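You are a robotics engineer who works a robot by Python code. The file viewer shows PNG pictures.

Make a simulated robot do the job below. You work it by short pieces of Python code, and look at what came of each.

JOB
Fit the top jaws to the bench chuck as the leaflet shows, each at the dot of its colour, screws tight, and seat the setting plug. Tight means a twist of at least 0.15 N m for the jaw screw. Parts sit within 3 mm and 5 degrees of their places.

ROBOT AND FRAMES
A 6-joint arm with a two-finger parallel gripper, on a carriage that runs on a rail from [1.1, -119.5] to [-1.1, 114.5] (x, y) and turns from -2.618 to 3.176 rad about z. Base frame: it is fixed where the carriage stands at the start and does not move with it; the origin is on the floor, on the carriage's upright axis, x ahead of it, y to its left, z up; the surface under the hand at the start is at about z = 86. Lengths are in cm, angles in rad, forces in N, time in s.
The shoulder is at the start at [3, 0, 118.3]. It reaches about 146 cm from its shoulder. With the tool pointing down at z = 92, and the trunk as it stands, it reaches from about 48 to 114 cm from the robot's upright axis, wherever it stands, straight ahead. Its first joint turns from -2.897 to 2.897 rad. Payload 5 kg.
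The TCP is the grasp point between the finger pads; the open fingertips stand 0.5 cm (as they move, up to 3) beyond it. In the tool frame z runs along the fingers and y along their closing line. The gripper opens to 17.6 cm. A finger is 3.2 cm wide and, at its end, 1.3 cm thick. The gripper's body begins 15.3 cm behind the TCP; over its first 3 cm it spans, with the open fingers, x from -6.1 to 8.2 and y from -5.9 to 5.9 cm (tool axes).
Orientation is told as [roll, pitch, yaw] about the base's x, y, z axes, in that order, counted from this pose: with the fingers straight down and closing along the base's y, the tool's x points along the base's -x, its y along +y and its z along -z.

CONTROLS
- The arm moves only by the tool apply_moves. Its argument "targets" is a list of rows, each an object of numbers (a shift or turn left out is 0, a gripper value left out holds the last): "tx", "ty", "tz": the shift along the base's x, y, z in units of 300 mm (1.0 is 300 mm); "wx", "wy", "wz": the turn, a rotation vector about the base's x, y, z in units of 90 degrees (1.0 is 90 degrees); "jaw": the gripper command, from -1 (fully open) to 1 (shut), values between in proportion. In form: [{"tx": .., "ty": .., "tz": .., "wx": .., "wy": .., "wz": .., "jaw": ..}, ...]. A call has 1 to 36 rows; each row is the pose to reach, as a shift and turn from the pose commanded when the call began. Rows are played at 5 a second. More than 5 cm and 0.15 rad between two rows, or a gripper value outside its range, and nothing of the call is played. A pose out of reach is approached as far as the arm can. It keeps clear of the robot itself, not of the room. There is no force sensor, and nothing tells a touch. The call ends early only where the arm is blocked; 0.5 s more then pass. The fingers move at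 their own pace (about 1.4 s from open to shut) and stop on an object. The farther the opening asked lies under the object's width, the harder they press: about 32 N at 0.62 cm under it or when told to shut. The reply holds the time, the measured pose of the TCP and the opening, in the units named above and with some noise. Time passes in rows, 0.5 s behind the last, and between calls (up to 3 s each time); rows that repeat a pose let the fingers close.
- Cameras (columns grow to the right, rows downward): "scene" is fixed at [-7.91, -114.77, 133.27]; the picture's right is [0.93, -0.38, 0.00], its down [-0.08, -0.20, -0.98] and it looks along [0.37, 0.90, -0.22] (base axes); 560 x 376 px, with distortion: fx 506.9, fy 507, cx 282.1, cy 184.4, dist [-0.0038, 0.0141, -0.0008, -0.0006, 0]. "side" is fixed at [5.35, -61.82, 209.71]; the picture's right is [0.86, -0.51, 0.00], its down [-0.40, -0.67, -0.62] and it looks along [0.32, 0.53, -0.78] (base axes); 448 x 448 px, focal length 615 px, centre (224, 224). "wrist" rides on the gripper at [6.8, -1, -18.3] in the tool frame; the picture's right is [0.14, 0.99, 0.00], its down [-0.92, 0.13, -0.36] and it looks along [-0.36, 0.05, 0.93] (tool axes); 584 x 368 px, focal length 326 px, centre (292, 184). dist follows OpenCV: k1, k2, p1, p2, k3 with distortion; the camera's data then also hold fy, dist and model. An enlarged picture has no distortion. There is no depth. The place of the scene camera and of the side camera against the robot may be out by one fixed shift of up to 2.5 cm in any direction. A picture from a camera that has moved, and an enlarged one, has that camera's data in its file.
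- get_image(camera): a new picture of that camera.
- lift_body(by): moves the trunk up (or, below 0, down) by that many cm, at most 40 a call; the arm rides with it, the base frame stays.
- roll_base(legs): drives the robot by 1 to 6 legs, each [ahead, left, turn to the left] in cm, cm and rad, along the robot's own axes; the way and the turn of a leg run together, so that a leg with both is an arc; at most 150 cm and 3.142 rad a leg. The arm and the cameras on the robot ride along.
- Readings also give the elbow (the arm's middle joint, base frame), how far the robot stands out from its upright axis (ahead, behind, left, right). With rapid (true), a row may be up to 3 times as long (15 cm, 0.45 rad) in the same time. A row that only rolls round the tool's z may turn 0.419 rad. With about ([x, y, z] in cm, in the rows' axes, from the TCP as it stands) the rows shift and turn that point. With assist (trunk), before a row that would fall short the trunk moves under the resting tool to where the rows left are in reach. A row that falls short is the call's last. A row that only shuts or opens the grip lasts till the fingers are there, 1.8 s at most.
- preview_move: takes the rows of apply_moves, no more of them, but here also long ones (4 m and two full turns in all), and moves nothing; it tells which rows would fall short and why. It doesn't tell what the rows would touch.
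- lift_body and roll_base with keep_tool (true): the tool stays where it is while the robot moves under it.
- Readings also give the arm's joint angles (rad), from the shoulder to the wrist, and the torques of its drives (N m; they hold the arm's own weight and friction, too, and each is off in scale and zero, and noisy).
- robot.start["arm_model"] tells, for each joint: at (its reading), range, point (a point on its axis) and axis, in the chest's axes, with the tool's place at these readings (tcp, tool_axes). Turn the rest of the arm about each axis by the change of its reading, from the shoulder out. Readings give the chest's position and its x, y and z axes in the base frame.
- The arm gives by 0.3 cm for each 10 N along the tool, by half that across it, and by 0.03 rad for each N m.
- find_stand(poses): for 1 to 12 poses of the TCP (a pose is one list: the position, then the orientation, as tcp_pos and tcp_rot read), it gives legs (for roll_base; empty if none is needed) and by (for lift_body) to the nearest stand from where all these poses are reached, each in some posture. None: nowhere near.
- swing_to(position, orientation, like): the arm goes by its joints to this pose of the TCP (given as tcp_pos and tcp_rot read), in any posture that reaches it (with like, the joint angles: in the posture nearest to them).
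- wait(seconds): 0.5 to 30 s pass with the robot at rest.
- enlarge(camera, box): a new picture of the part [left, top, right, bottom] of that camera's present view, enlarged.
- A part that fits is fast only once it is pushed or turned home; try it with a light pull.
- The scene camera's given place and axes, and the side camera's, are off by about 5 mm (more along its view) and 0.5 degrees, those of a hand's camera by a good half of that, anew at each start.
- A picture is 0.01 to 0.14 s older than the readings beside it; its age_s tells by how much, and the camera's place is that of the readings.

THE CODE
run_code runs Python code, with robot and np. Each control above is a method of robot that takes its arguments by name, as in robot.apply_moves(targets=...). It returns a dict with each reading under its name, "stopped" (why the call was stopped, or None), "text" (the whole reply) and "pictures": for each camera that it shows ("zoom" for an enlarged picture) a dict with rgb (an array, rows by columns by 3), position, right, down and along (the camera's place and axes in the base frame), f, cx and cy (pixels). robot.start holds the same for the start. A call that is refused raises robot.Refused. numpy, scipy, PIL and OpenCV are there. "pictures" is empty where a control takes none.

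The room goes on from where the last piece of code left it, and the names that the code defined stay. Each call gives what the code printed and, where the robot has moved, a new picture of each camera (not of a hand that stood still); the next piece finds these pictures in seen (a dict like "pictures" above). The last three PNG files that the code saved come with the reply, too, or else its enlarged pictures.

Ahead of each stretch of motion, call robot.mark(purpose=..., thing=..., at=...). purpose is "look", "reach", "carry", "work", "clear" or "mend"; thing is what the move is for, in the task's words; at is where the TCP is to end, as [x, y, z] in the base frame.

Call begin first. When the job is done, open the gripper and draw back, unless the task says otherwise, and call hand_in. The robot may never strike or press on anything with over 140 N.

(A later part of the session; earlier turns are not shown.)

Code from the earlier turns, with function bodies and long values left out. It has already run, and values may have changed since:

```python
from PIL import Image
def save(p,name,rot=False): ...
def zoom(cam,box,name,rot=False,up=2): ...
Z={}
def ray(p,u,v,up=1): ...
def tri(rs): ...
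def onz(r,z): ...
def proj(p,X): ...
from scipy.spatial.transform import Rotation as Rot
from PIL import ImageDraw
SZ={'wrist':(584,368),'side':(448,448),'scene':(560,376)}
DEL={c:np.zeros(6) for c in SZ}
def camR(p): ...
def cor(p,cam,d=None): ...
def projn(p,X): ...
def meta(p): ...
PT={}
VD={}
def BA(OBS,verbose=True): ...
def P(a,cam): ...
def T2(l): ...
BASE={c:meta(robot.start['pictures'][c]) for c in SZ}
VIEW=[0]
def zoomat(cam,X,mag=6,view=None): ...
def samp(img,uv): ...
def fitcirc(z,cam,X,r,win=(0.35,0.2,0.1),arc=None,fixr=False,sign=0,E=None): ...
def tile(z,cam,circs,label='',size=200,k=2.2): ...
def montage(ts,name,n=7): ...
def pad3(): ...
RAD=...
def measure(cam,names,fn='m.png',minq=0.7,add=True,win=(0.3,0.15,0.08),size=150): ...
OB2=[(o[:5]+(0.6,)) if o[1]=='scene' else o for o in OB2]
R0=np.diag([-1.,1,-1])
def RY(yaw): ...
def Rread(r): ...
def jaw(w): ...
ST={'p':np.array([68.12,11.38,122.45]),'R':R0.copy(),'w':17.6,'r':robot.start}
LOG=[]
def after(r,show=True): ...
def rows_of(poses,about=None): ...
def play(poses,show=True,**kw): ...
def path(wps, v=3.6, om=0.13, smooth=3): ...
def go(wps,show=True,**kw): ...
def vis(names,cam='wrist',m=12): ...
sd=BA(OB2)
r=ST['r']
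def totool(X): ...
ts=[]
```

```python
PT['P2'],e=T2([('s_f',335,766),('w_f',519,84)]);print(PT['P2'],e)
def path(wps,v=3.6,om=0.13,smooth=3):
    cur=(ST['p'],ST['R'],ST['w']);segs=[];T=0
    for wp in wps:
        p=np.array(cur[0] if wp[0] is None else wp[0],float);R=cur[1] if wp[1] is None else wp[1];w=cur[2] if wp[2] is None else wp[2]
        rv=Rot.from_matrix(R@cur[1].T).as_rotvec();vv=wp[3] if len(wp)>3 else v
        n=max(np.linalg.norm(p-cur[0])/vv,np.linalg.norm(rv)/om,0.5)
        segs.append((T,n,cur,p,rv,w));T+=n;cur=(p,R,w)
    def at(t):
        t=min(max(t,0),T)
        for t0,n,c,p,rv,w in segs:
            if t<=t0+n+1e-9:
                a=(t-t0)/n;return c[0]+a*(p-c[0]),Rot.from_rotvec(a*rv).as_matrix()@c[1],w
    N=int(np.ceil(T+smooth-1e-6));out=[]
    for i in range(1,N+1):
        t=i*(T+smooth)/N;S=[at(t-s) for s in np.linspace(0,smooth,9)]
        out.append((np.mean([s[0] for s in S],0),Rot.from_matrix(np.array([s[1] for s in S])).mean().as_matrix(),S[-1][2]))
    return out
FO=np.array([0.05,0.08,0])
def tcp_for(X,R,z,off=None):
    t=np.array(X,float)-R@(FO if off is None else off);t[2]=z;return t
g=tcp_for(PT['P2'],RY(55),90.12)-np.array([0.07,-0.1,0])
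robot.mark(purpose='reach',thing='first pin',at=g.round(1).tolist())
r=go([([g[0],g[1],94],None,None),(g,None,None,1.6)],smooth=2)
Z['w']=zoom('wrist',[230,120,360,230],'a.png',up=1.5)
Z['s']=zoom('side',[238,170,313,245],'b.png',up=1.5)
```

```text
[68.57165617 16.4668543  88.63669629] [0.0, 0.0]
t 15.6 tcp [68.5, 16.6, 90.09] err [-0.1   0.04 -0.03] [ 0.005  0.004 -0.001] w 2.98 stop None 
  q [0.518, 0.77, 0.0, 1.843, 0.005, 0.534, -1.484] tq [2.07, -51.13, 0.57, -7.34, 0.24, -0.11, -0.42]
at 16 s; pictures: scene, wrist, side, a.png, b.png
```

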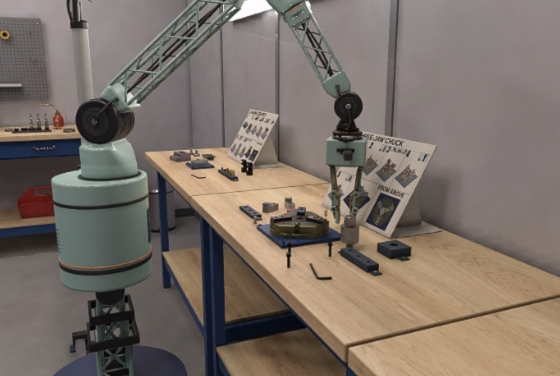

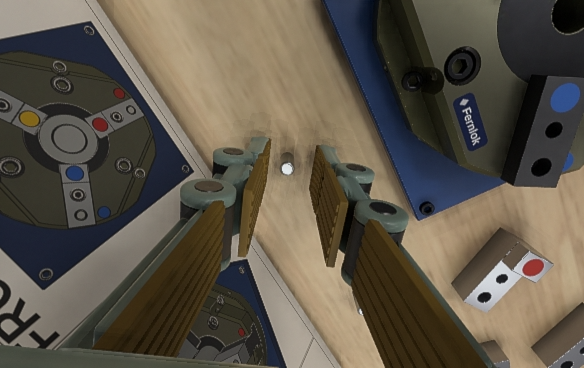

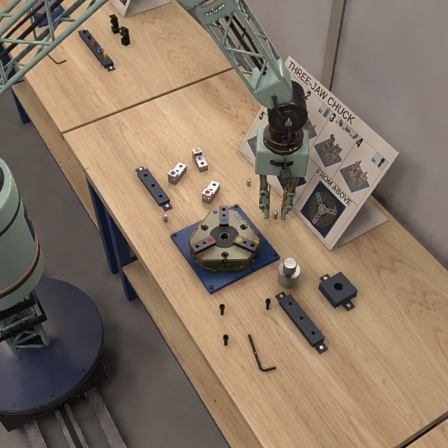

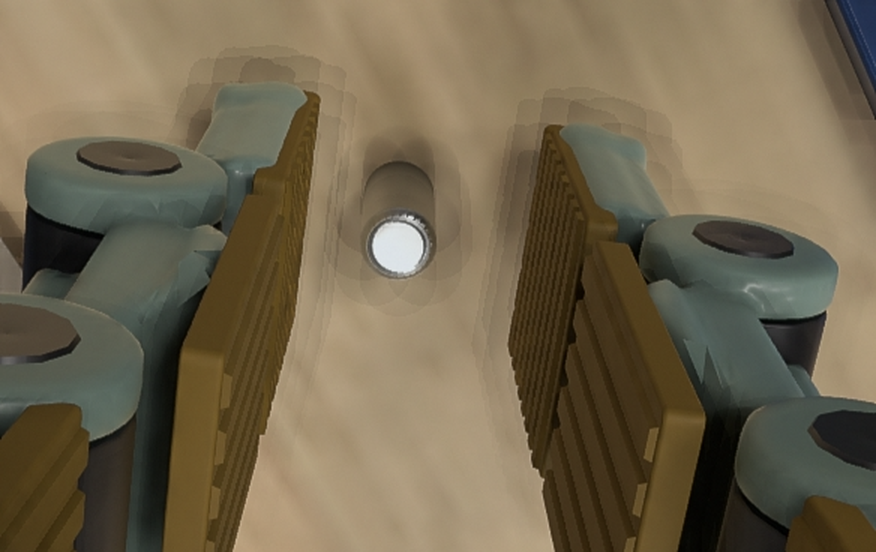

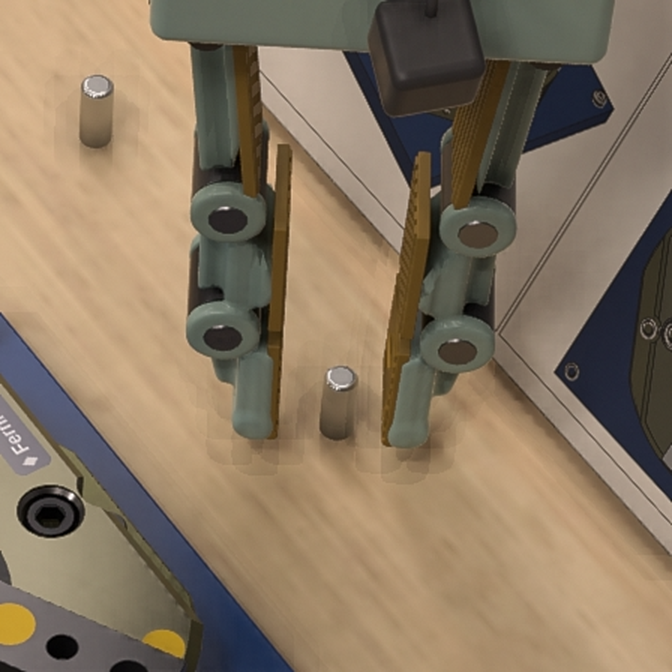

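```python
o=measure('wrist',vis(RAD),'x.png',win=(0.3,0.15,0.08));print(list(o))
sd=BA(OB2)
print(VD[VIEW[0]].round(4))
def W(z=None):
    p=cor(BASE['wrist'] if z is None else z,'wrist',DEL['wrist']+VD.get(VIEW[0],0));return p
for v,c_p,c_R,r in LOG: print(v,r['tcp_pos'],r['tcp_rot'])
# camera in tool frame from readings
print(totool(BASE['wrist']['position']), (Rread(ST['r']).T@camR(BASE['wrist'])).round(4))
p0=robot.start['pictures']['wrist'];print(Rread(robot.start).T@(p0['position']-robot.start['tcp_pos']),(Rread(robot.start).T@camR(p0)).round(4))
X,e=tri([ray(W(Z['w']),398,246,1.5),ray(cor(Z['s'],'side'),341,377,1.5)]);print(X,e,totool(X))
for k,a,b in(('j+',(743,238),(223,337)),('j-',(129,157),(458,351)),('t+',(550,126),(273,437)),('t-',(316,93),(385,445))):
    X,e=tri([ray(W(Z['w']),*a,1.5),ray(cor(Z['s'],'side'),*b,1.5)]);print(k,X.round(2),e,totool(X).round(2))
```

```text
['bdot', 'bpin', 'bscr', 'Jr', 'Jrp']
rms 0.29 worst [('Jbp', 'scene', 0, np.float64(1.4)), ('bscr', 'scene', 0, np.float64(0.8)), ('yscr', 'scene', 0, np.float64(0.8)), ('Jb', 'scene', 0, np.float64(0.7))]
wrist [0.0014 0.0035 0.002  0.056  0.0284 0.0432] [0.0017 0.0024 0.0037 0.1021 0.1266 0.2722]
side [-0.0022 -0.0014 -0.0022  0.8693  0.4046 -1.065 ] [0.0019 0.0031 0.0034 0.4708 0.3293 0.3409]
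scene [-0.0022  0.0068  0.0005  0.5908 -0.0003 -1.4527] [0.0026 0.0037 0.0031 0.5667 0.4758 0.3459]
[-0.0006  0.0004  0.0001 -0.0125  0.022  -0.0259]
1 [68.12, 10.56, 122.46] [0.001, 0.003, 0.0]
2 [68.37, 15.49, 101.96] [0.004, -0.002, 0.962]
3 [68.5, 16.6, 90.09] [0.006, -0.002, 0.959]
[  6.82008405  -0.87712197 -18.33926963] [[ 0.1381 -0.9233 -0.3585]
 [ 0.9904  0.1292  0.0487]
 [ 0.0014 -0.3617  0.9323]]
[  6.91480905  -1.02174015 -18.26036864] [[ 0.1383 -0.9218 -0.3622]
 [ 0.9904  0.1299  0.0475]
 [ 0.0033 -0.3653  0.9309]]
[68.57552183 16.44494014 88.4027462 ] [0.0, 0.0] [ 0.08693395 -0.16100013  1.68614766]
j+ [64.7  16.99 91.97] [0.02, 0.02] [ 1.85  3.35 -1.87]
j- [70.04 13.23 91.98] [0.01, 0.01] [ 1.87 -3.19 -1.91]
t+ [66.17 16.19 87.45] [0.03, 0.03] [1.68 1.66 2.65]
t- [68.73 14.36 87.43] [0.03, 0.03] [ 1.71 -1.5   2.65]
at 16 s; pictures: x.png
```

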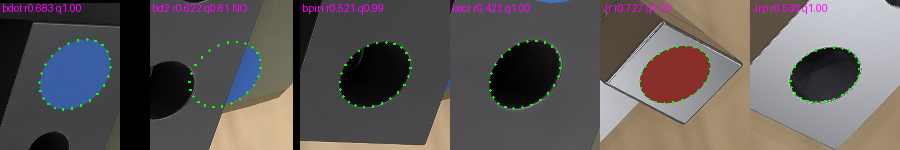

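```python
CAMS={}
for o_ in OB2:
    if o_[1]=='wrist': CAMS[o_[2]]=o_[3]
for v in sorted(CAMS):
    p=CAMS[v];print(v,p['position'],p['right'],p['along'],VD[v].round(4))
VS=[0.0002,0.005];sd=BA(OB2)
VS=[0.001,0.04];sd=BA(OB2)
# forward kinematics
AM=robot.start['arm_model']
def FK(q,chest):
    T=np.eye(4)
    for i in range(7):
        a=np.array(AM['axis'][i],float)
        if not a.any(): continue
        R=Rot.from_rotvec(a/np.linalg.norm(a)*(q[i]-AM['at'][i])).as_matrix();p=np.array(AM['point'][i]);M=np.eye(4);M[:3,:3]=R;M[:3,3]=p-R@p;T=T@M
    return T[:3,:3]@AM['tcp']+T[:3,3]+chest,T[:3,:3]@np.array(AM['tool_axes']).T
for v,c_p,c_R,r in LOG:
    p,R=FK(r['joint angles'],np.array([-0.5,54.2,118.27]));print(v,c_p,r['tcp_pos'],p.round(2),r['chest position'],r['robot x, y, heading'],Rot.from_matrix(R@c_R.T).as_rotvec().round(4))
Rc0=R0.T@camR(CAMS[0]);pc0=R0.T@(CAMS[0]['position']-np.array([68.16,11.4,122.45]));print(pc0)
for v,c_p,c_R,r in LOG:
    R=camR(CAMS[v])@Rc0.T;p=CAMS[v]['position']-R@pc0;print(v,p.round(2),(p-c_p).round(2),Rot.from_matrix(R@c_R.T).as_rotvec().round(4))
```

```text
0 [ 61.26  10.34 140.74] [-0.1383  0.9904 -0.0019] [ 0.3594  0.0484 -0.9319] [-0.0005  0.0007  0.0007  0.0541  0.0201 -0.0054]
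1 [ 61.34   9.67 140.79] [-0.1375  0.9905 -0.0007] [ 0.3599  0.0493 -0.9316] [ 0.0004 -0.0006 -0.0009 -0.0527 -0.0186  0.0004]
2 [ 65.3    9.29 120.27] [-0.8916  0.4528  0.0043] [ 0.161   0.3258 -0.9316] [ 0.0008 -0.0004  0.0001  0.0127 -0.023   0.0329]
3 [ 65.37  10.42 108.41] [-0.8901  0.4558  0.0043] [ 0.1625  0.3262 -0.9313] [-0.0006  0.0004  0.0001 -0.0125  0.022  -0.0259]
rms 0.58 worst [('Jrp', 'wrist', 2, np.float64(1.4)), ('bdot', 'wrist', 1, np.float64(1.3)), ('Jr', 'wrist', 2, np.float64(1.2)), ('Jbp', 'scene', 0, np.float64(1.2))]
wrist [0.0056 0.004  0.0016 0.1294 0.1356 0.0861] [0.0008 0.0015 0.0036 0.0574 0.1136 0.2745]
side [-0.0047 -0.0052 -0.0015  1.2824  0.0828 -1.2135] [0.0014 0.0025 0.0032 0.3875 0.2823 0.2774]
scene [-0.0069  0.0044  0.0042  0.8171 -0.6432 -1.6025] [0.002  0.0036 0.0023 0.5397 0.4196 0.2456]
rms 0.29 worst [('Jbp', 'scene', 0, np.float64(1.4)), ('bscr', 'scene', 0, np.float64(0.8)), ('yscr', 'scene', 0, np.float64(0.8)), ('Jb', 'scene', 0, np.float64(0.7))]
wrist [0.0014 0.0035 0.002  0.056  0.0284 0.0432] [0.0017 0.0024 0.0037 0.1021 0.1266 0.2722]
side [-0.0022 -0.0014 -0.0022  0.8693  0.4046 -1.065 ] [0.0019 0.0031 0.0034 0.4708 0.3293 0.3409]
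scene [-0.0022  0.0068  0.0005  0.5908 -0.0003 -1.4527] [0.0026 0.0037 0.0031 0.5667 0.4758 0.3459]
1 [ 68.12  11.38 122.45] [68.12, 10.56, 122.46] [ 68.14  10.63 122.45] [-0.55, 54.11, 118.3] [-0.56, 54.41, -0.002] [0.0009 0.0013 0.    ]
2 [ 68.3  15.6 102. ] [68.37, 15.49, 101.96] [ 68.32  15.54 101.89] [-0.5, 54.12, 118.3] [-0.56, 54.41, -0.002] [0.0036 0.0021 0.0028]
3 [68.59586715 16.56192579 90.12      ] [68.5, 16.6, 90.09] [68.47 16.7  90.12] [-0.54, 54.13, 118.3] [-0.56, 54.41, -0.002] [0.005  0.0036 0.0017]
[  6.9   -1.06 -18.29]
1 [ 68.25  10.75 122.5 ] [ 0.13 -0.63  0.05] [ 0.0012 -0.0005 -0.0007]
2 [ 68.28  15.62 101.99] [-0.02  0.02 -0.01] [0.0036 0.0051 0.0022]
3 [68.38 16.76 90.13] [-0.21  0.2   0.01] [ 0.0045  0.0047 -0.0011]
at 16 s; pictures: none, as the robot has not moved
```

```python
g=ST['p']+RY(55)@np.array([0,-0.24,0])+np.array([0,0,-0.1])
r=play([(g,RY(55),1.8),(g,RY(55),1.8)])
Z['w']=zoom('wrist',[245,130,342,191],'a.png',up=1.5)
Z['s']=zoom('side',[238,170,313,245],'b.png',up=1.5)
```

```text
t 16.4 tcp [68.81, 16.61, 90.04] err [0.02 0.19 0.02] [ 0.007  0.003 -0.001] w 1.77 stop None 
  q [0.518, 0.773, 0.0, 1.834, 0.005, 0.538, -1.484] tq [2.66, -51.6, 0.28, -7.38, -0.04, -0.1, -0.21]
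at 16 s; pictures: scene, wrist, side, a.png, b.png
```

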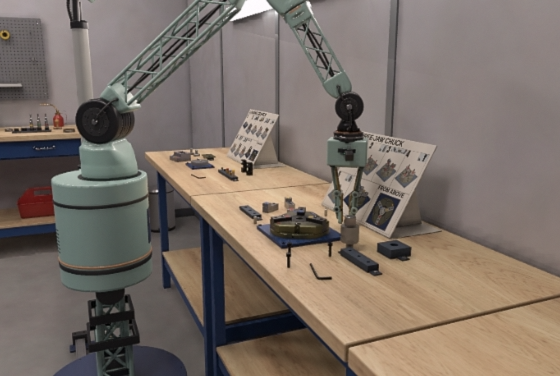

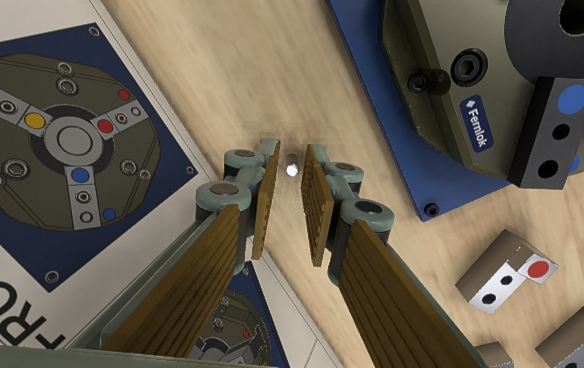

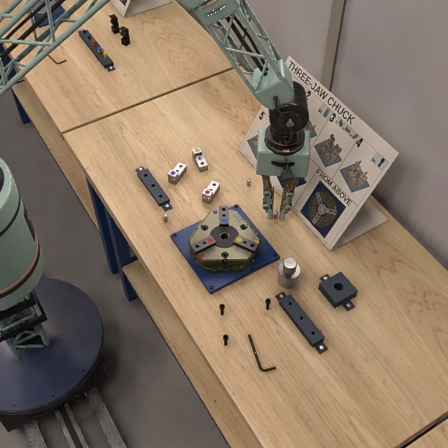

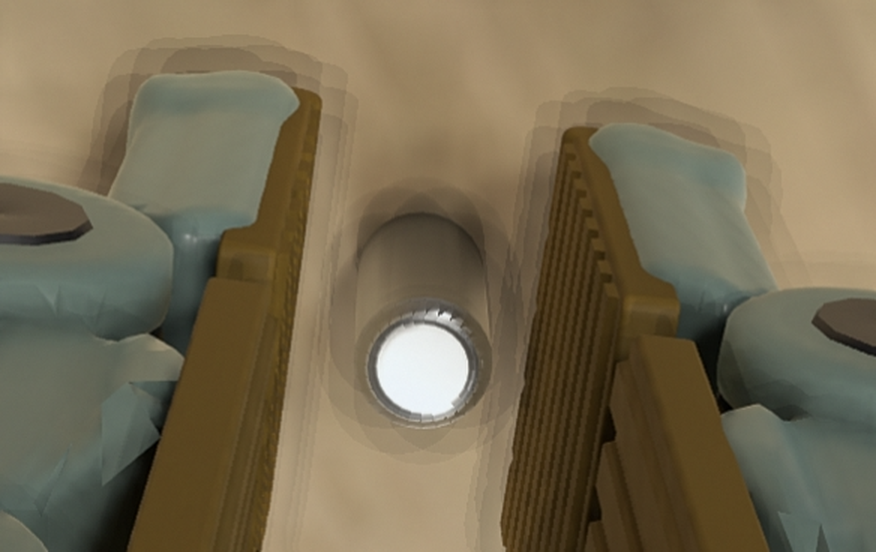

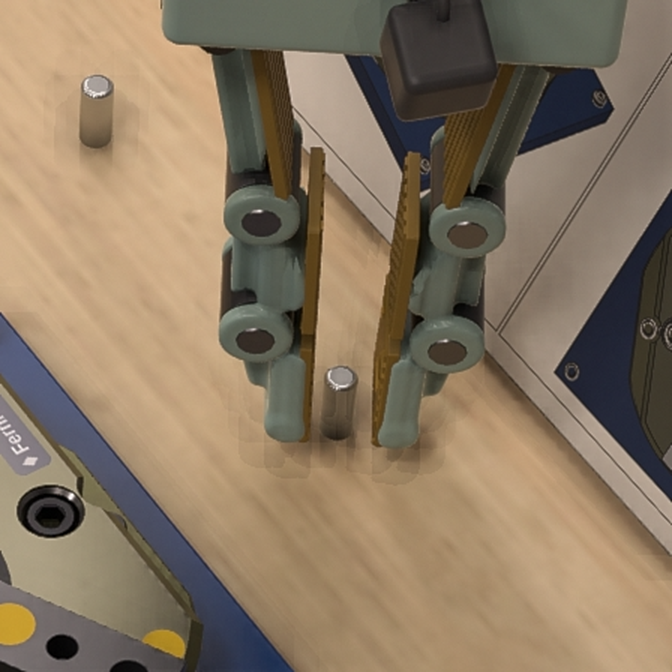

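```python
o=measure('wrist',vis(RAD),'x.png',win=(0.3,0.15,0.08))
g=ST['p']+RY(55)@np.array([0,0.04,0])
r=play([(g,RY(55),1.2),(g,RY(55),0.3),(g,RY(55),0.3)])
Z['w']=zoom('wrist',[245,130,342,191],'a.png',up=1.5)
Z['s']=zoom('side',[238,170,313,245],'b.png',up=1.5)
```

```text
t 17.6 tcp [68.81, 16.61, 90.04] err [0.05 0.16 0.02] [ 0.004  0.002 -0.001] w 1.01 stop None 
  q [0.518, 0.773, 0.0, 1.836, 0.005, 0.536, -1.484] tq [3.41, -51.18, 0.29, -8.06, 0.19, -0.11, -0.18]
at 18 s; pictures: scene, wrist, side, x.png, a.png, b.png
```

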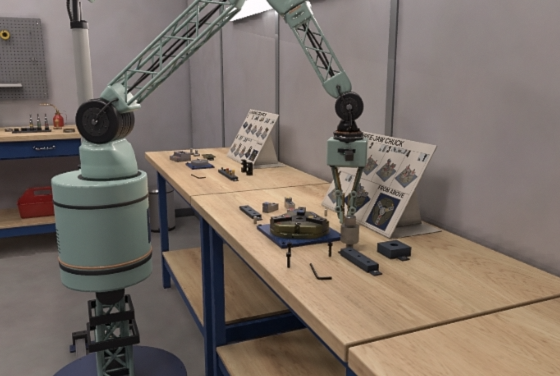

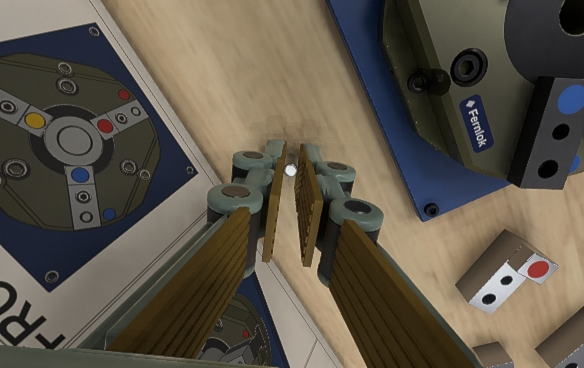

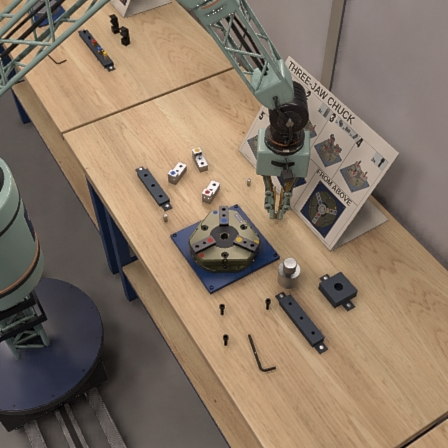

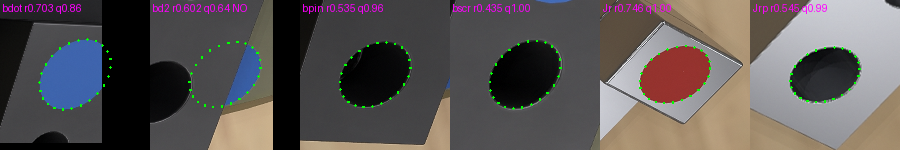

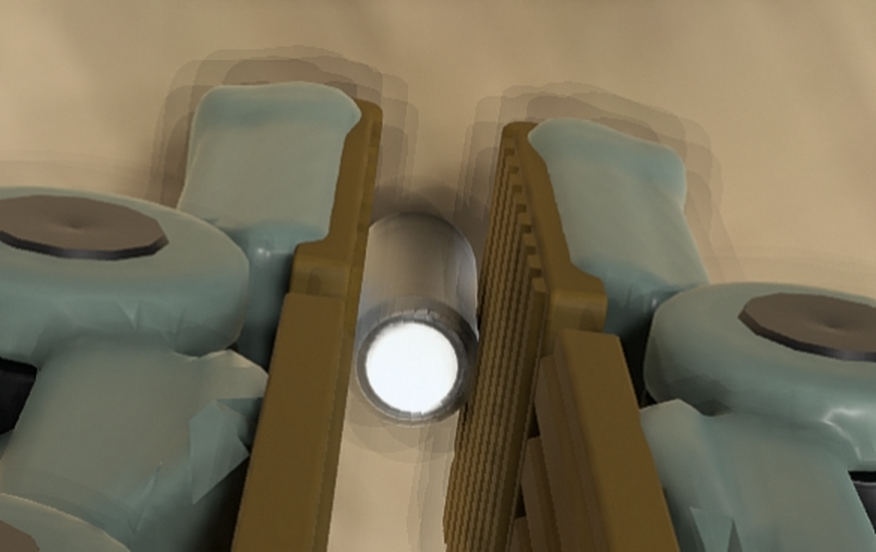

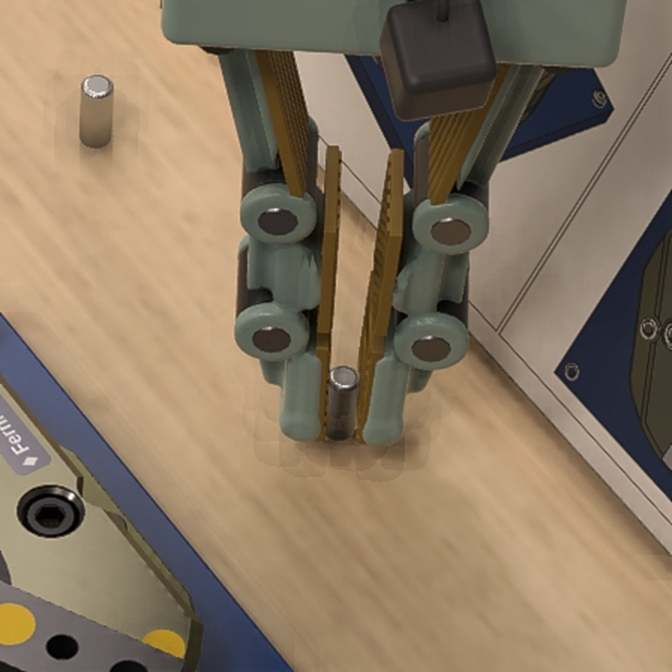

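```python
o=measure('wrist',['bpin','bscr','Jr','Jrp'],'x.png')
OB2=[o for o in OB2 if not(o[0]=='bdot' and o[2]==4)]
sd=BA(OB2)
for n in ['ypin','bpin','rpin','Jr','Jrp']: print(n,PT[n].round(2),sd[n].round(2))
X,e=tri([ray(W(Z['w']),412,367,1.5),ray(cor(Z['s'],'side'),344,377,1.5)]);print(X,e,totool(X))
pw=W();Rc=camR(pw);PIN_top_c=Rc.T@(X-pw['position']);PIN_ax_c=Rc.T@np.array([0,0,-1.])
print(PIN_top_c,PIN_ax_c)
off=X-ST['p'];print(off)
h=PT['ypin'];g=np.array([h[0]-off[0],h[1]-off[1],h[2]+1.5+2.4-off[2]])
robot.mark(purpose='carry',thing='first pin',at=[g[0],g[1],g[2]-2.7])
r=go([(ST['p']+[-0.5,-0.3,8.5],None,None),(g+[0,0,1.2],None,None),(g,None,None,1.2)],smooth=2)
```

```text
rms 0.28 worst [('Jbp', 'scene', 0, np.float64(1.4)), ('bscr', 'scene', 0, np.float64(0.8)), ('yscr', 'scene', 0, np.float64(0.8)), ('Jb', 'scene', 0, np.float64(0.6))]
wrist [0.0007 0.0035 0.0017 0.0934 0.015  0.0239] [0.0016 0.0023 0.0036 0.0986 0.1255 0.2711]
side [-0.0019 -0.0012 -0.0023  0.8576  0.322  -0.6916] [0.0019 0.0031 0.0033 0.4632 0.3235 0.319 ]
scene [-0.0014  0.0068 -0.      0.6175 -0.026  -0.9759] [0.0025 0.0037 0.003  0.5635 0.4662 0.3124]
ypin [56.08  8.36 92.28] [0.08 0.08 0.3 ]
bpin [55.96 21.46 92.27] [0.09 0.08 0.3 ]
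rpin [44.65 14.8  92.3 ] [0.09 0.11 0.3 ]
Jr [56.44 30.58 89.55] [0.1  0.09 0.3 ]
Jrp [59.83 32.9  88.32] [0.11 0.1  0.3 ]
[68.62988854 16.42835192 88.58932966] [0.0, 0.0] [0.25504618 0.03731388 1.45032401]
[-0.09327442 -0.86640251 20.98498268] [-0.00779454 -0.36364269  0.9315059 ]
[-0.12980902 -0.01885859 -1.43067034]
t 20.0 tcp [56.17, 8.41, 97.73] err [-0.04  0.03  0.11] [0.004 0.002 0.001] w 0.97 stop None 
  q [0.705, 0.625, 0.0, 1.955, 0.003, 0.564, -1.669] tq [3.38, -44.8, 1.02, -8.66, 0.33, 0.01, -0.52]
at 20 s; pictures: scene, wrist, side, x.png
```

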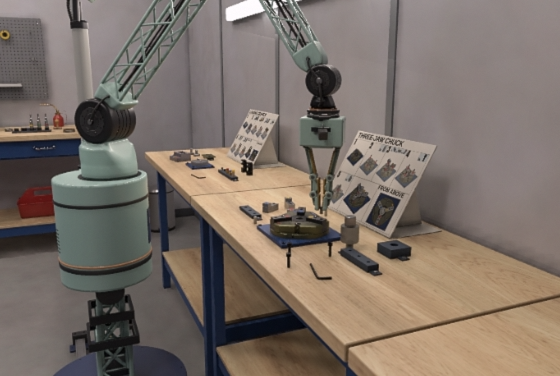

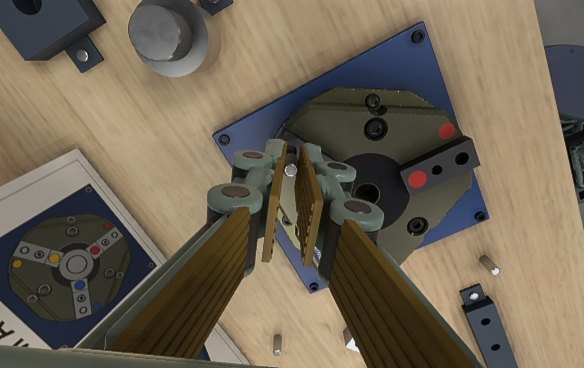

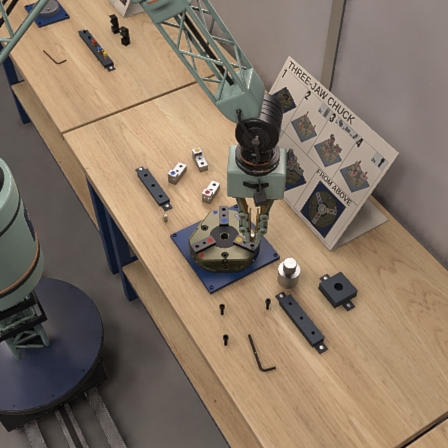

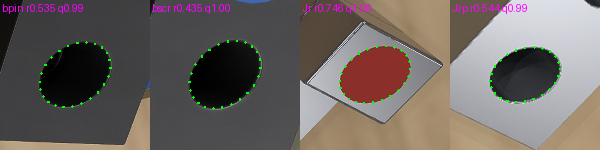

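```python
RO={}
def measure(cam,names,fn=None,minq=0.8,add=True,win=(0.3,0.15,0.08),size=120):
    ts=[];out={}
    for n in names:
        z=zoomat(cam,PT[n],mag=6 if cam!='wrist' else 5)
        if z is None: continue
        X,r,q=fitcirc(z,cam,PT[n],RAD[n],win);p=cor(z,cam)
        uv=projn(p,X)[0];ok=q>=minq and abs(r-RAD[n])<0.07
        e=projn(p,X+r*np.array([[1,0,0],[-1,0,0],[0,1,0],[0,-1,0]]));ok=ok and e.min()>2 and (e<np.array(SZ[cam])-2).all()
        ts.append(tile(z,cam,[(X,r)],f'{n} {r:.3f} q{q:.2f} {"" if ok else "NO"}',size))
        if ok:
            out[n]=(X,r)
            if add:
                OB2.append((n,cam,VIEW[0],meta(z),uv,0.4))
    if fn: montage(ts,fn,9)
    return out
RAD.update(bdot=.7,rdot=.7,ydot=.7,cen=1.06)
PT['cen']=np.array([*np.mean([PT[n][:2] for n in('rpin','ypin','bpin')],0),PT['bd2'][2]]);PT['rd2']=onz(ray(P('s_chuck','side'),273,488,2),PT['bd2'][2])
o=measure('wrist',vis(RAD),'x.png');print({k:round(v[1],3) for k,v in o.items()})
sd=BA(OB2)
def over(cam,X,circs,name,mag=6,crop=None,view=None):
    z=zoomat(cam,X,mag);p=W(z) if cam=='wrist' else cor(z,cam)
    c=projn(p,X)[0];s=p['f']*crop/((X-p['position'])@p['along']);size=560
    im=Image.fromarray(np.asarray(z['rgb']).astype(np.uint8)).transform((size,size),Image.EXTENT,(c[0]-s,c[1]-s,c[0]+s,c[1]+s),Image.BICUBIC)
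    im=Image.fromarray((255*(np.asarray(im)/255.)**0.65).astype(np.uint8))
    d=ImageDraw.Draw(im);th=np.linspace(0,2*np.pi,28,endpoint=False)
    for i,(Xc,r) in enumerate(circs):
        pts=Xc if r is None else Xc+r*np.stack([np.cos(th),np.sin(th),0*th],1)
        for u in projn(p,pts):
            u=(u-c+s)*size/(2*s);d.ellipse([u[0]-1,u[1]-1,u[0]+1,u[1]+1],fill=[(0,255,0),(255,0,255),(0,255,255),(255,255,0)][i%4])
    if name: im.save(name)
    return im,(lambda u,v: ray(p,c[0]-s+u*2*s/size,c[1]-s+v*2*s/size))
pw=W();Rc=camR(pw);top=pw['position']+Rc@PIN_top_c;ax=Rc@PIN_ax_c;print(top,ax,top+2.4*ax-PT['ypin'])
circs=[(PT['ypin'],.53),(top,.38),(top+2.4*ax,.38),(top+2.28*ax,.5)]
V={c:over(c,top+ax*(2 if c!='wrist' else 1.5),circs,None,crop=2.6 if c!='wrist' else 1.6) for c in SZ}
montage([V[c][0] for c in SZ],'a.png',3)
```

```text
{'rdot': np.float64(0.697), 'rd2': np.float64(0.599), 'rpin': np.float64(0.526), 'rscr': np.float64(0.426), 'H2': np.float64(0.551), 'H3': np.float64(0.55)}
rms 0.29 worst [('Jbp', 'scene', 0, np.float64(1.4)), ('yscr', 'scene', 0, np.float64(0.8)), ('bscr', 'scene', 0, np.float64(0.8)), ('Jb', 'scene', 0, np.float64(0.6))]
wrist [0.0013 0.0042 0.0007 0.0871 0.0379 0.0348] [0.0015 0.002  0.0026 0.0926 0.1231 0.2712]
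side [-0.0021 -0.0026 -0.0029  1.0587  0.3025 -0.7361] [0.0017 0.0026 0.0025 0.3839 0.2989 0.2987]
scene [-0.0014  0.0054  0.0001  0.8223 -0.0143 -1.0261] [0.0023 0.0027 0.0027 0.4031 0.4322 0.2738]
[56.09385301  8.5406935  96.0863719 ] [ 0.00121289 -0.00132744 -0.99999838] [0.02046245 0.17718247 1.41799876]
at 20 s; pictures: x.png, a.png
```

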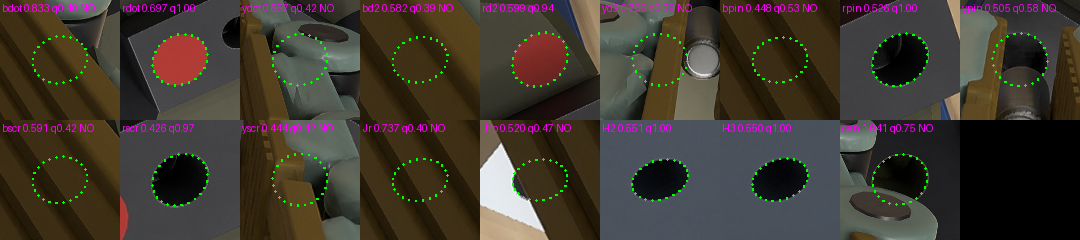

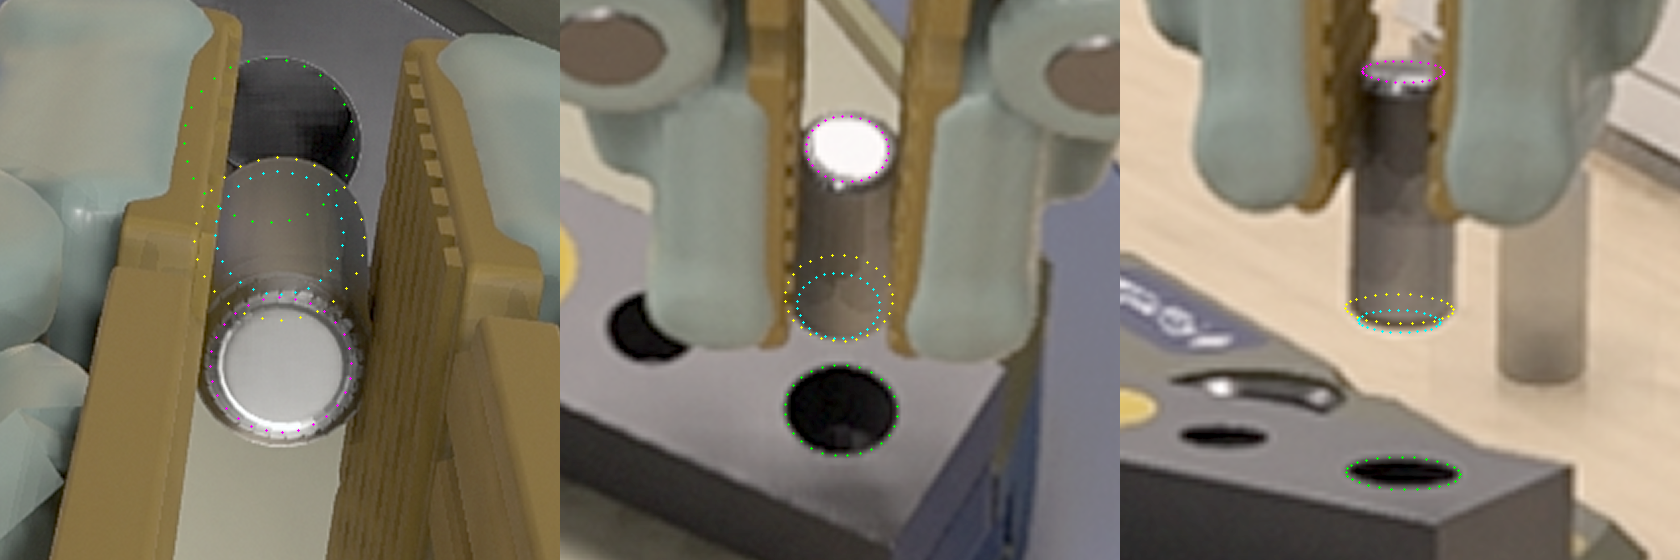

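```python
X,e=tri([V['wrist'][1](283,368),V['side'][1](288,149),V['scene'][1](283,73)]);print(X-top,e)
PIN_top_c=Rc.T@(X-pw['position'])
def heldpin(hole,L=2.4,name='a.png',r1=.38,r2=.5,feats=None):
    global V
    o=measure('wrist',vis(RAD if feats is None else feats));print(list(o));BA(OB2,False)
    pw=W();Rc=camR(pw);top=pw['position']+Rc@PIN_top_c;ax=Rc@PIN_ax_c;d=top+L*ax-PT[hole];print('ax',ax.round(3),'bottom-hole',d.round(3))
    circs=[(PT[hole],RAD[hole]),(top,r1),(top+(L-.12)*ax,r2)]
    V={c:over(c,top+ax*(L-.5 if c!='wrist' else L*.6),circs,None,crop=2.4 if c!='wrist' else 1.6) for c in SZ}
    montage([V[c][0] for c in SZ],name,3);return d
d=X+2.4*ax-PT['ypin'];print(d)
g=ST['p']-d+[0,0,0.22]
r=play([(ST['p']*.3+g*.7+[-.3*d[0],-.3*d[1],0],RY(55),0.3),(g,RY(55),0.3)])
d=heldpin('ypin')
```

```text
[ 0.00559043  0.01687525 -0.01683807] [0.01, 0.01, 0.0]
[0.02605288 0.19405772 1.40116069]
t 20.9 tcp [56.16, 8.33, 96.52] err [-0.02  0.15  0.09] [0.003 0.    0.001] w 0.97 stop None 
  q [0.709, 0.641, 0.0, 1.957, 0.003, 0.545, -1.672] tq [3.19, -45.16, 0.39, -6.06, 0.26, -0.01, -0.27]
['rdot', 'rpin', 'rscr']
ax [ 0.006 -0.001 -1.   ] bottom-hole [ 0.04  -0.059  0.288]
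at 21 s; pictures: scene, wrist, side, a.png
```

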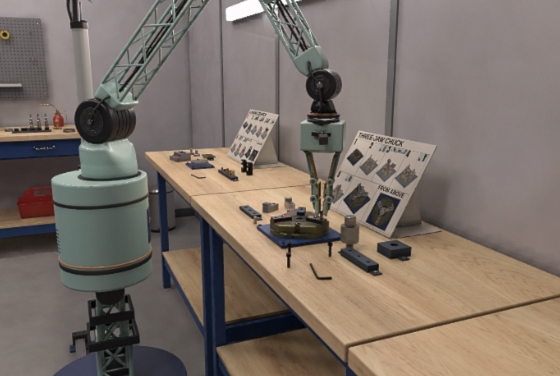

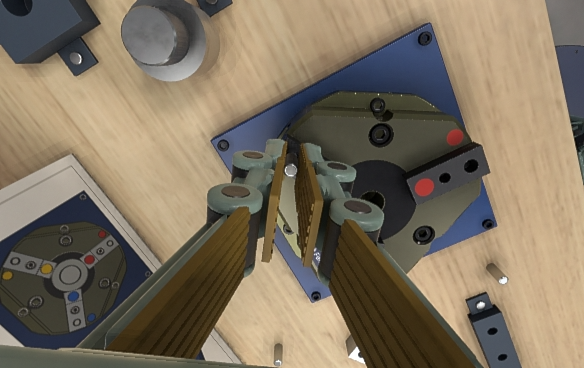

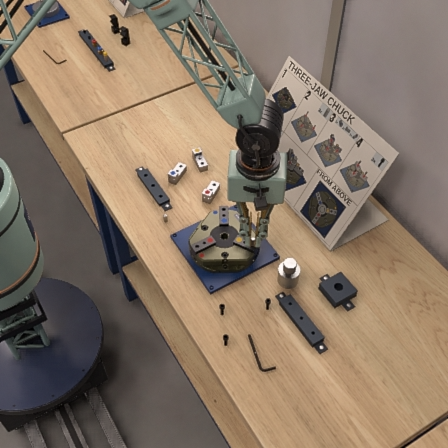

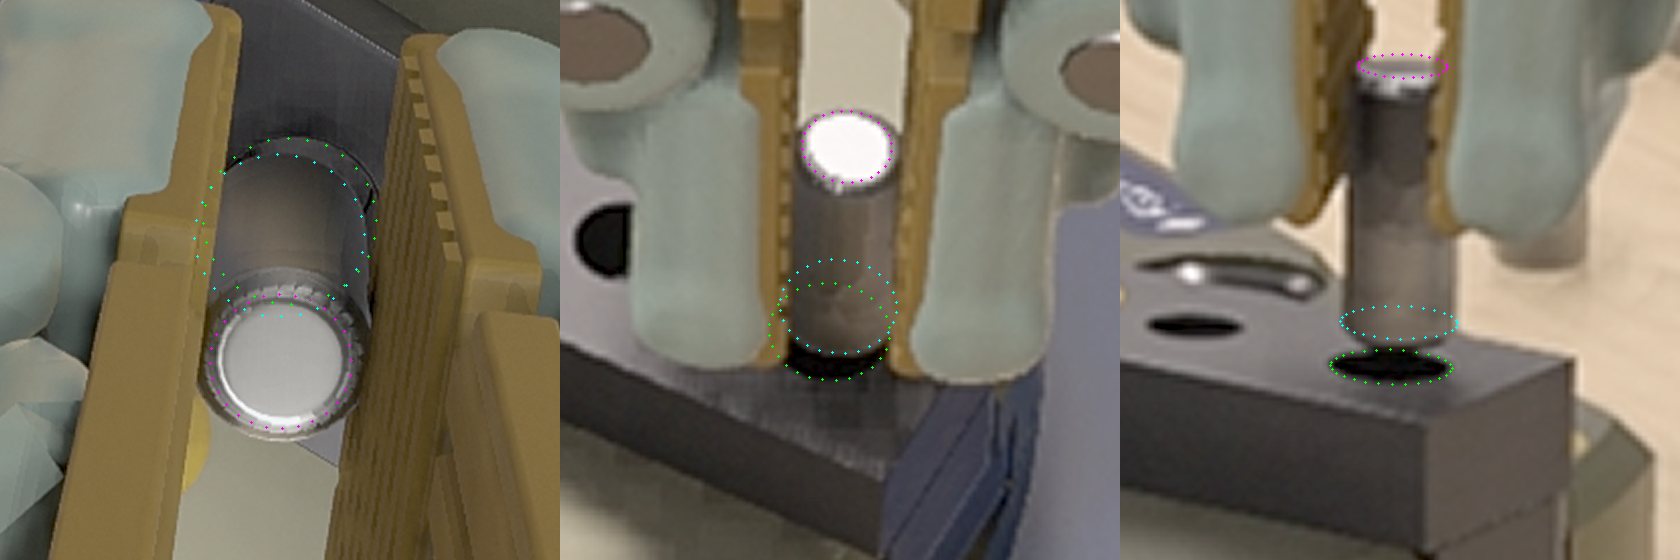

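```python
p0=ST['p']+[-0.04,0.05,0]
r=play([(p0+[0,0,-dz],RY(55),0.3) for dz in(0.25,0.6,1.05,1.45)])
d=heldpin('ypin')
```

```text
t 22.0 tcp [56.18, 8.3, 95.27] err [0.04 0.07 0.29] [ 0.001 -0.002  0.001] w 0.97 stop None 
  q [0.707, 0.656, 0.0, 1.962, 0.003, 0.524, -1.672] tq [3.43, -40.61, 0.37, -5.17, 0.32, -0.21, -0.27]
['rdot', 'rd2', 'rpin', 'rscr', 'H3']
ax [ 0.003 -0.001 -1.   ] bottom-hole [ 0.03   0.004 -0.972]
at 22 s; pictures: scene, wrist, side, a.png
```

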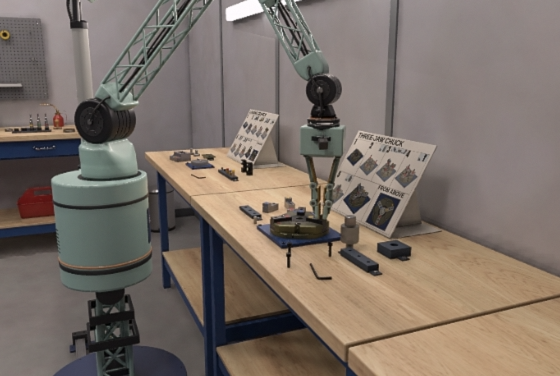

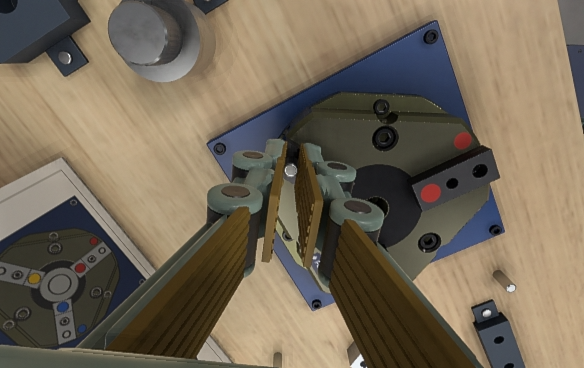

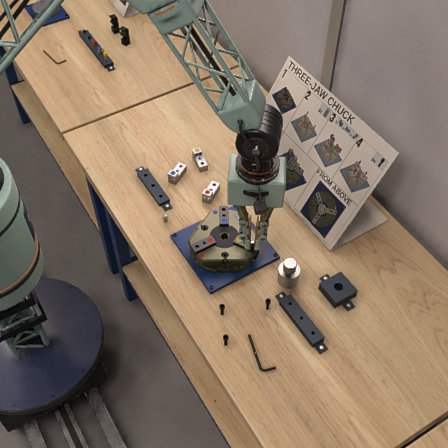

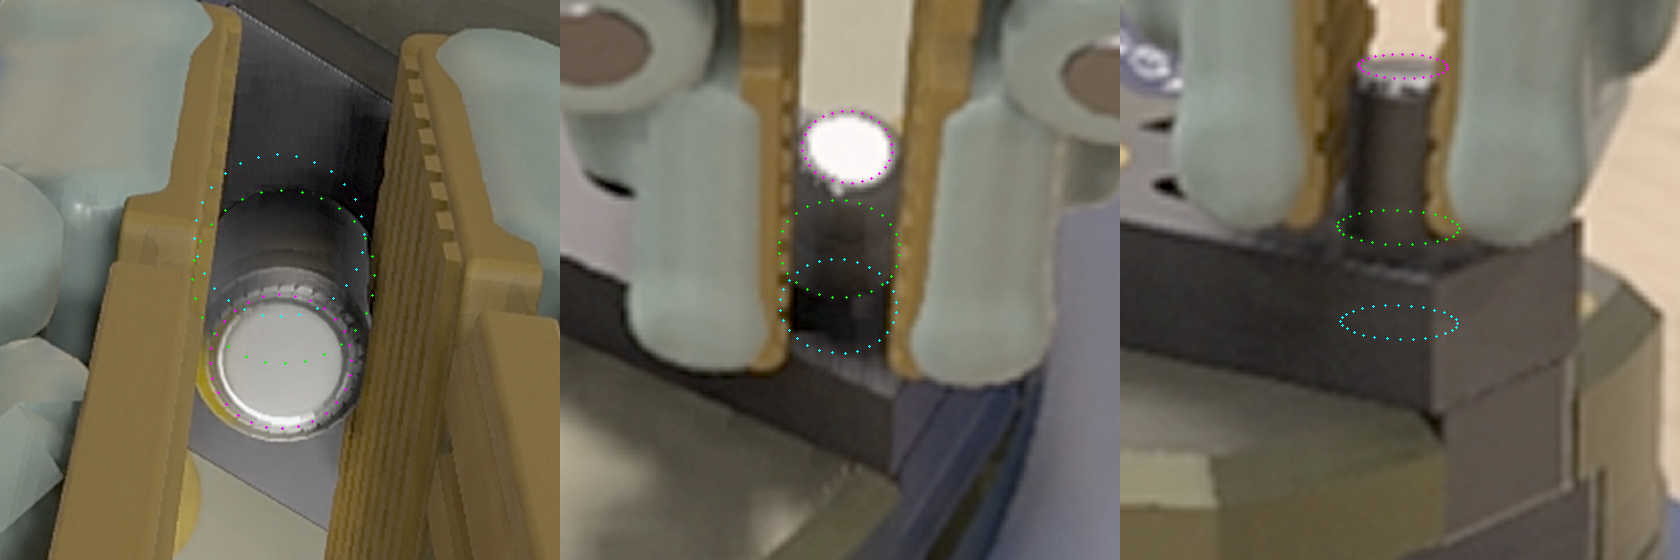

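```python
robot.mark(purpose='work',thing='first pin',at=[56.1,8.3,95.0])
p0=ST['p'].copy()
r=play([(p0+[0,0,-dz],RY(55),0.3) for dz in(0.25,0.5)])
d=heldpin('ypin')
```

```text
t 22.5 tcp [56.17, 8.28, 95.26] err [0.03 0.05 0.78] [ 0.005 -0.008  0.001] w 0.97 stop None 
  q [0.71, 0.658, 0.0, 1.962, 0.016, 0.522, -1.686] tq [3.74, -34.88, -0.64, -5.76, -0.14, -0.88, -0.33]
['rdot', 'rd2', 'rpin', 'rscr', 'H3']
ax [ 0.009  0.003 -1.   ] bottom-hole [ 0.045 -0.007 -0.96 ]
at 23 s; pictures: scene, wrist, side, a.png
```

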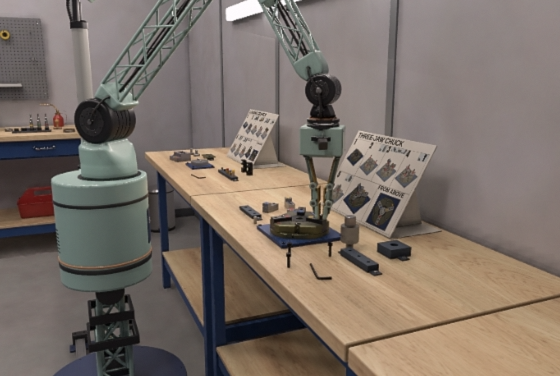

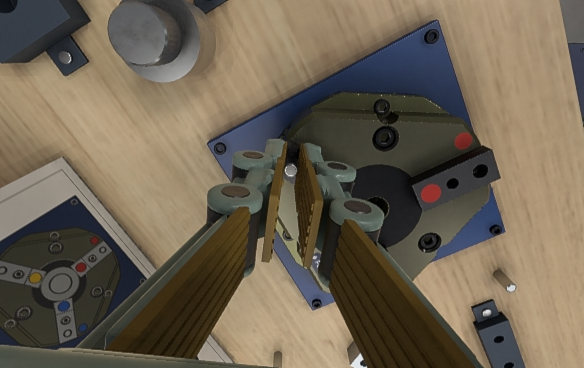

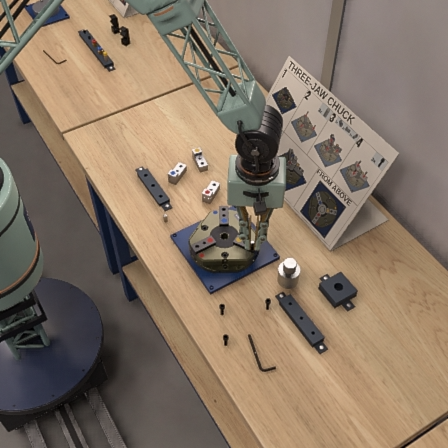

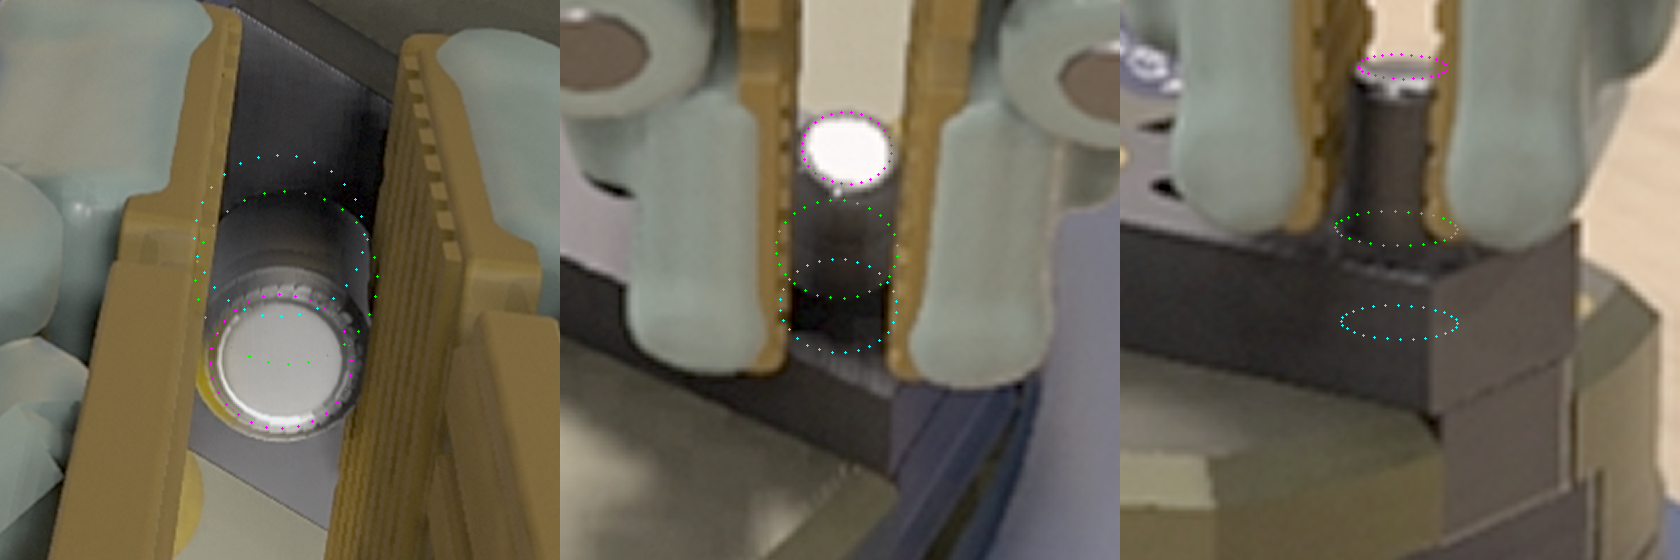

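```python
def ov_img(z,cam,X,circs,crop,size=420,view=None,gam=0.5):
    p=cor(z,cam,DEL[cam]+(VD.get(view,0) if cam=='wrist' else 0));c=projn(p,X)[0];s=p['f']*crop/((X-p['position'])@p['along'])
    im=Image.fromarray(np.asarray(z['rgb']).astype(np.uint8)).transform((size,size),Image.EXTENT,(c[0]-s,c[1]-s,c[0]+s,c[1]+s),Image.BICUBIC)
    im=Image.fromarray((255*(np.asarray(im)/255.)**gam).astype(np.uint8));d=ImageDraw.Draw(im);th=np.linspace(0,2*np.pi,28,endpoint=False)
    for i,(Xc,r) in enumerate(circs):
        for u in projn(p,Xc if r is None else Xc+r*np.stack([np.cos(th),np.sin(th),0*th],1)):
            u=(u-c+s)*size/(2*s);d.ellipse([u[0]-1,u[1]-1,u[0]+1,u[1]+1],fill=[(0,255,0),(255,0,255),(0,255,255),(255,255,0)][i%4])
    return im
ts=[]
for n,r_ in(('bpin',.53),('bscr',.43)):
    cs=[(PT[n]-[0,0,dz],r_) for dz in(0,1.0,1.4)]
    ts.append(ov_img(Z['w_chuck'],'wrist',PT[n],cs,.9,view=0))
for n,r_ in(('rpin',.53),('rscr',.43)):
    cs=[(PT[n]-[0,0,dz],r_) for dz in(0,1.0,1.4)]
    ts.append(ov_img(zoomat('side',PT[n]),'side',PT[n],cs,.9))
montage(ts,'a.png',4)
z=zoom('side',[305,125,355,175],'b.png')
```

```text
at 23 s; pictures: a.png, b.png
```

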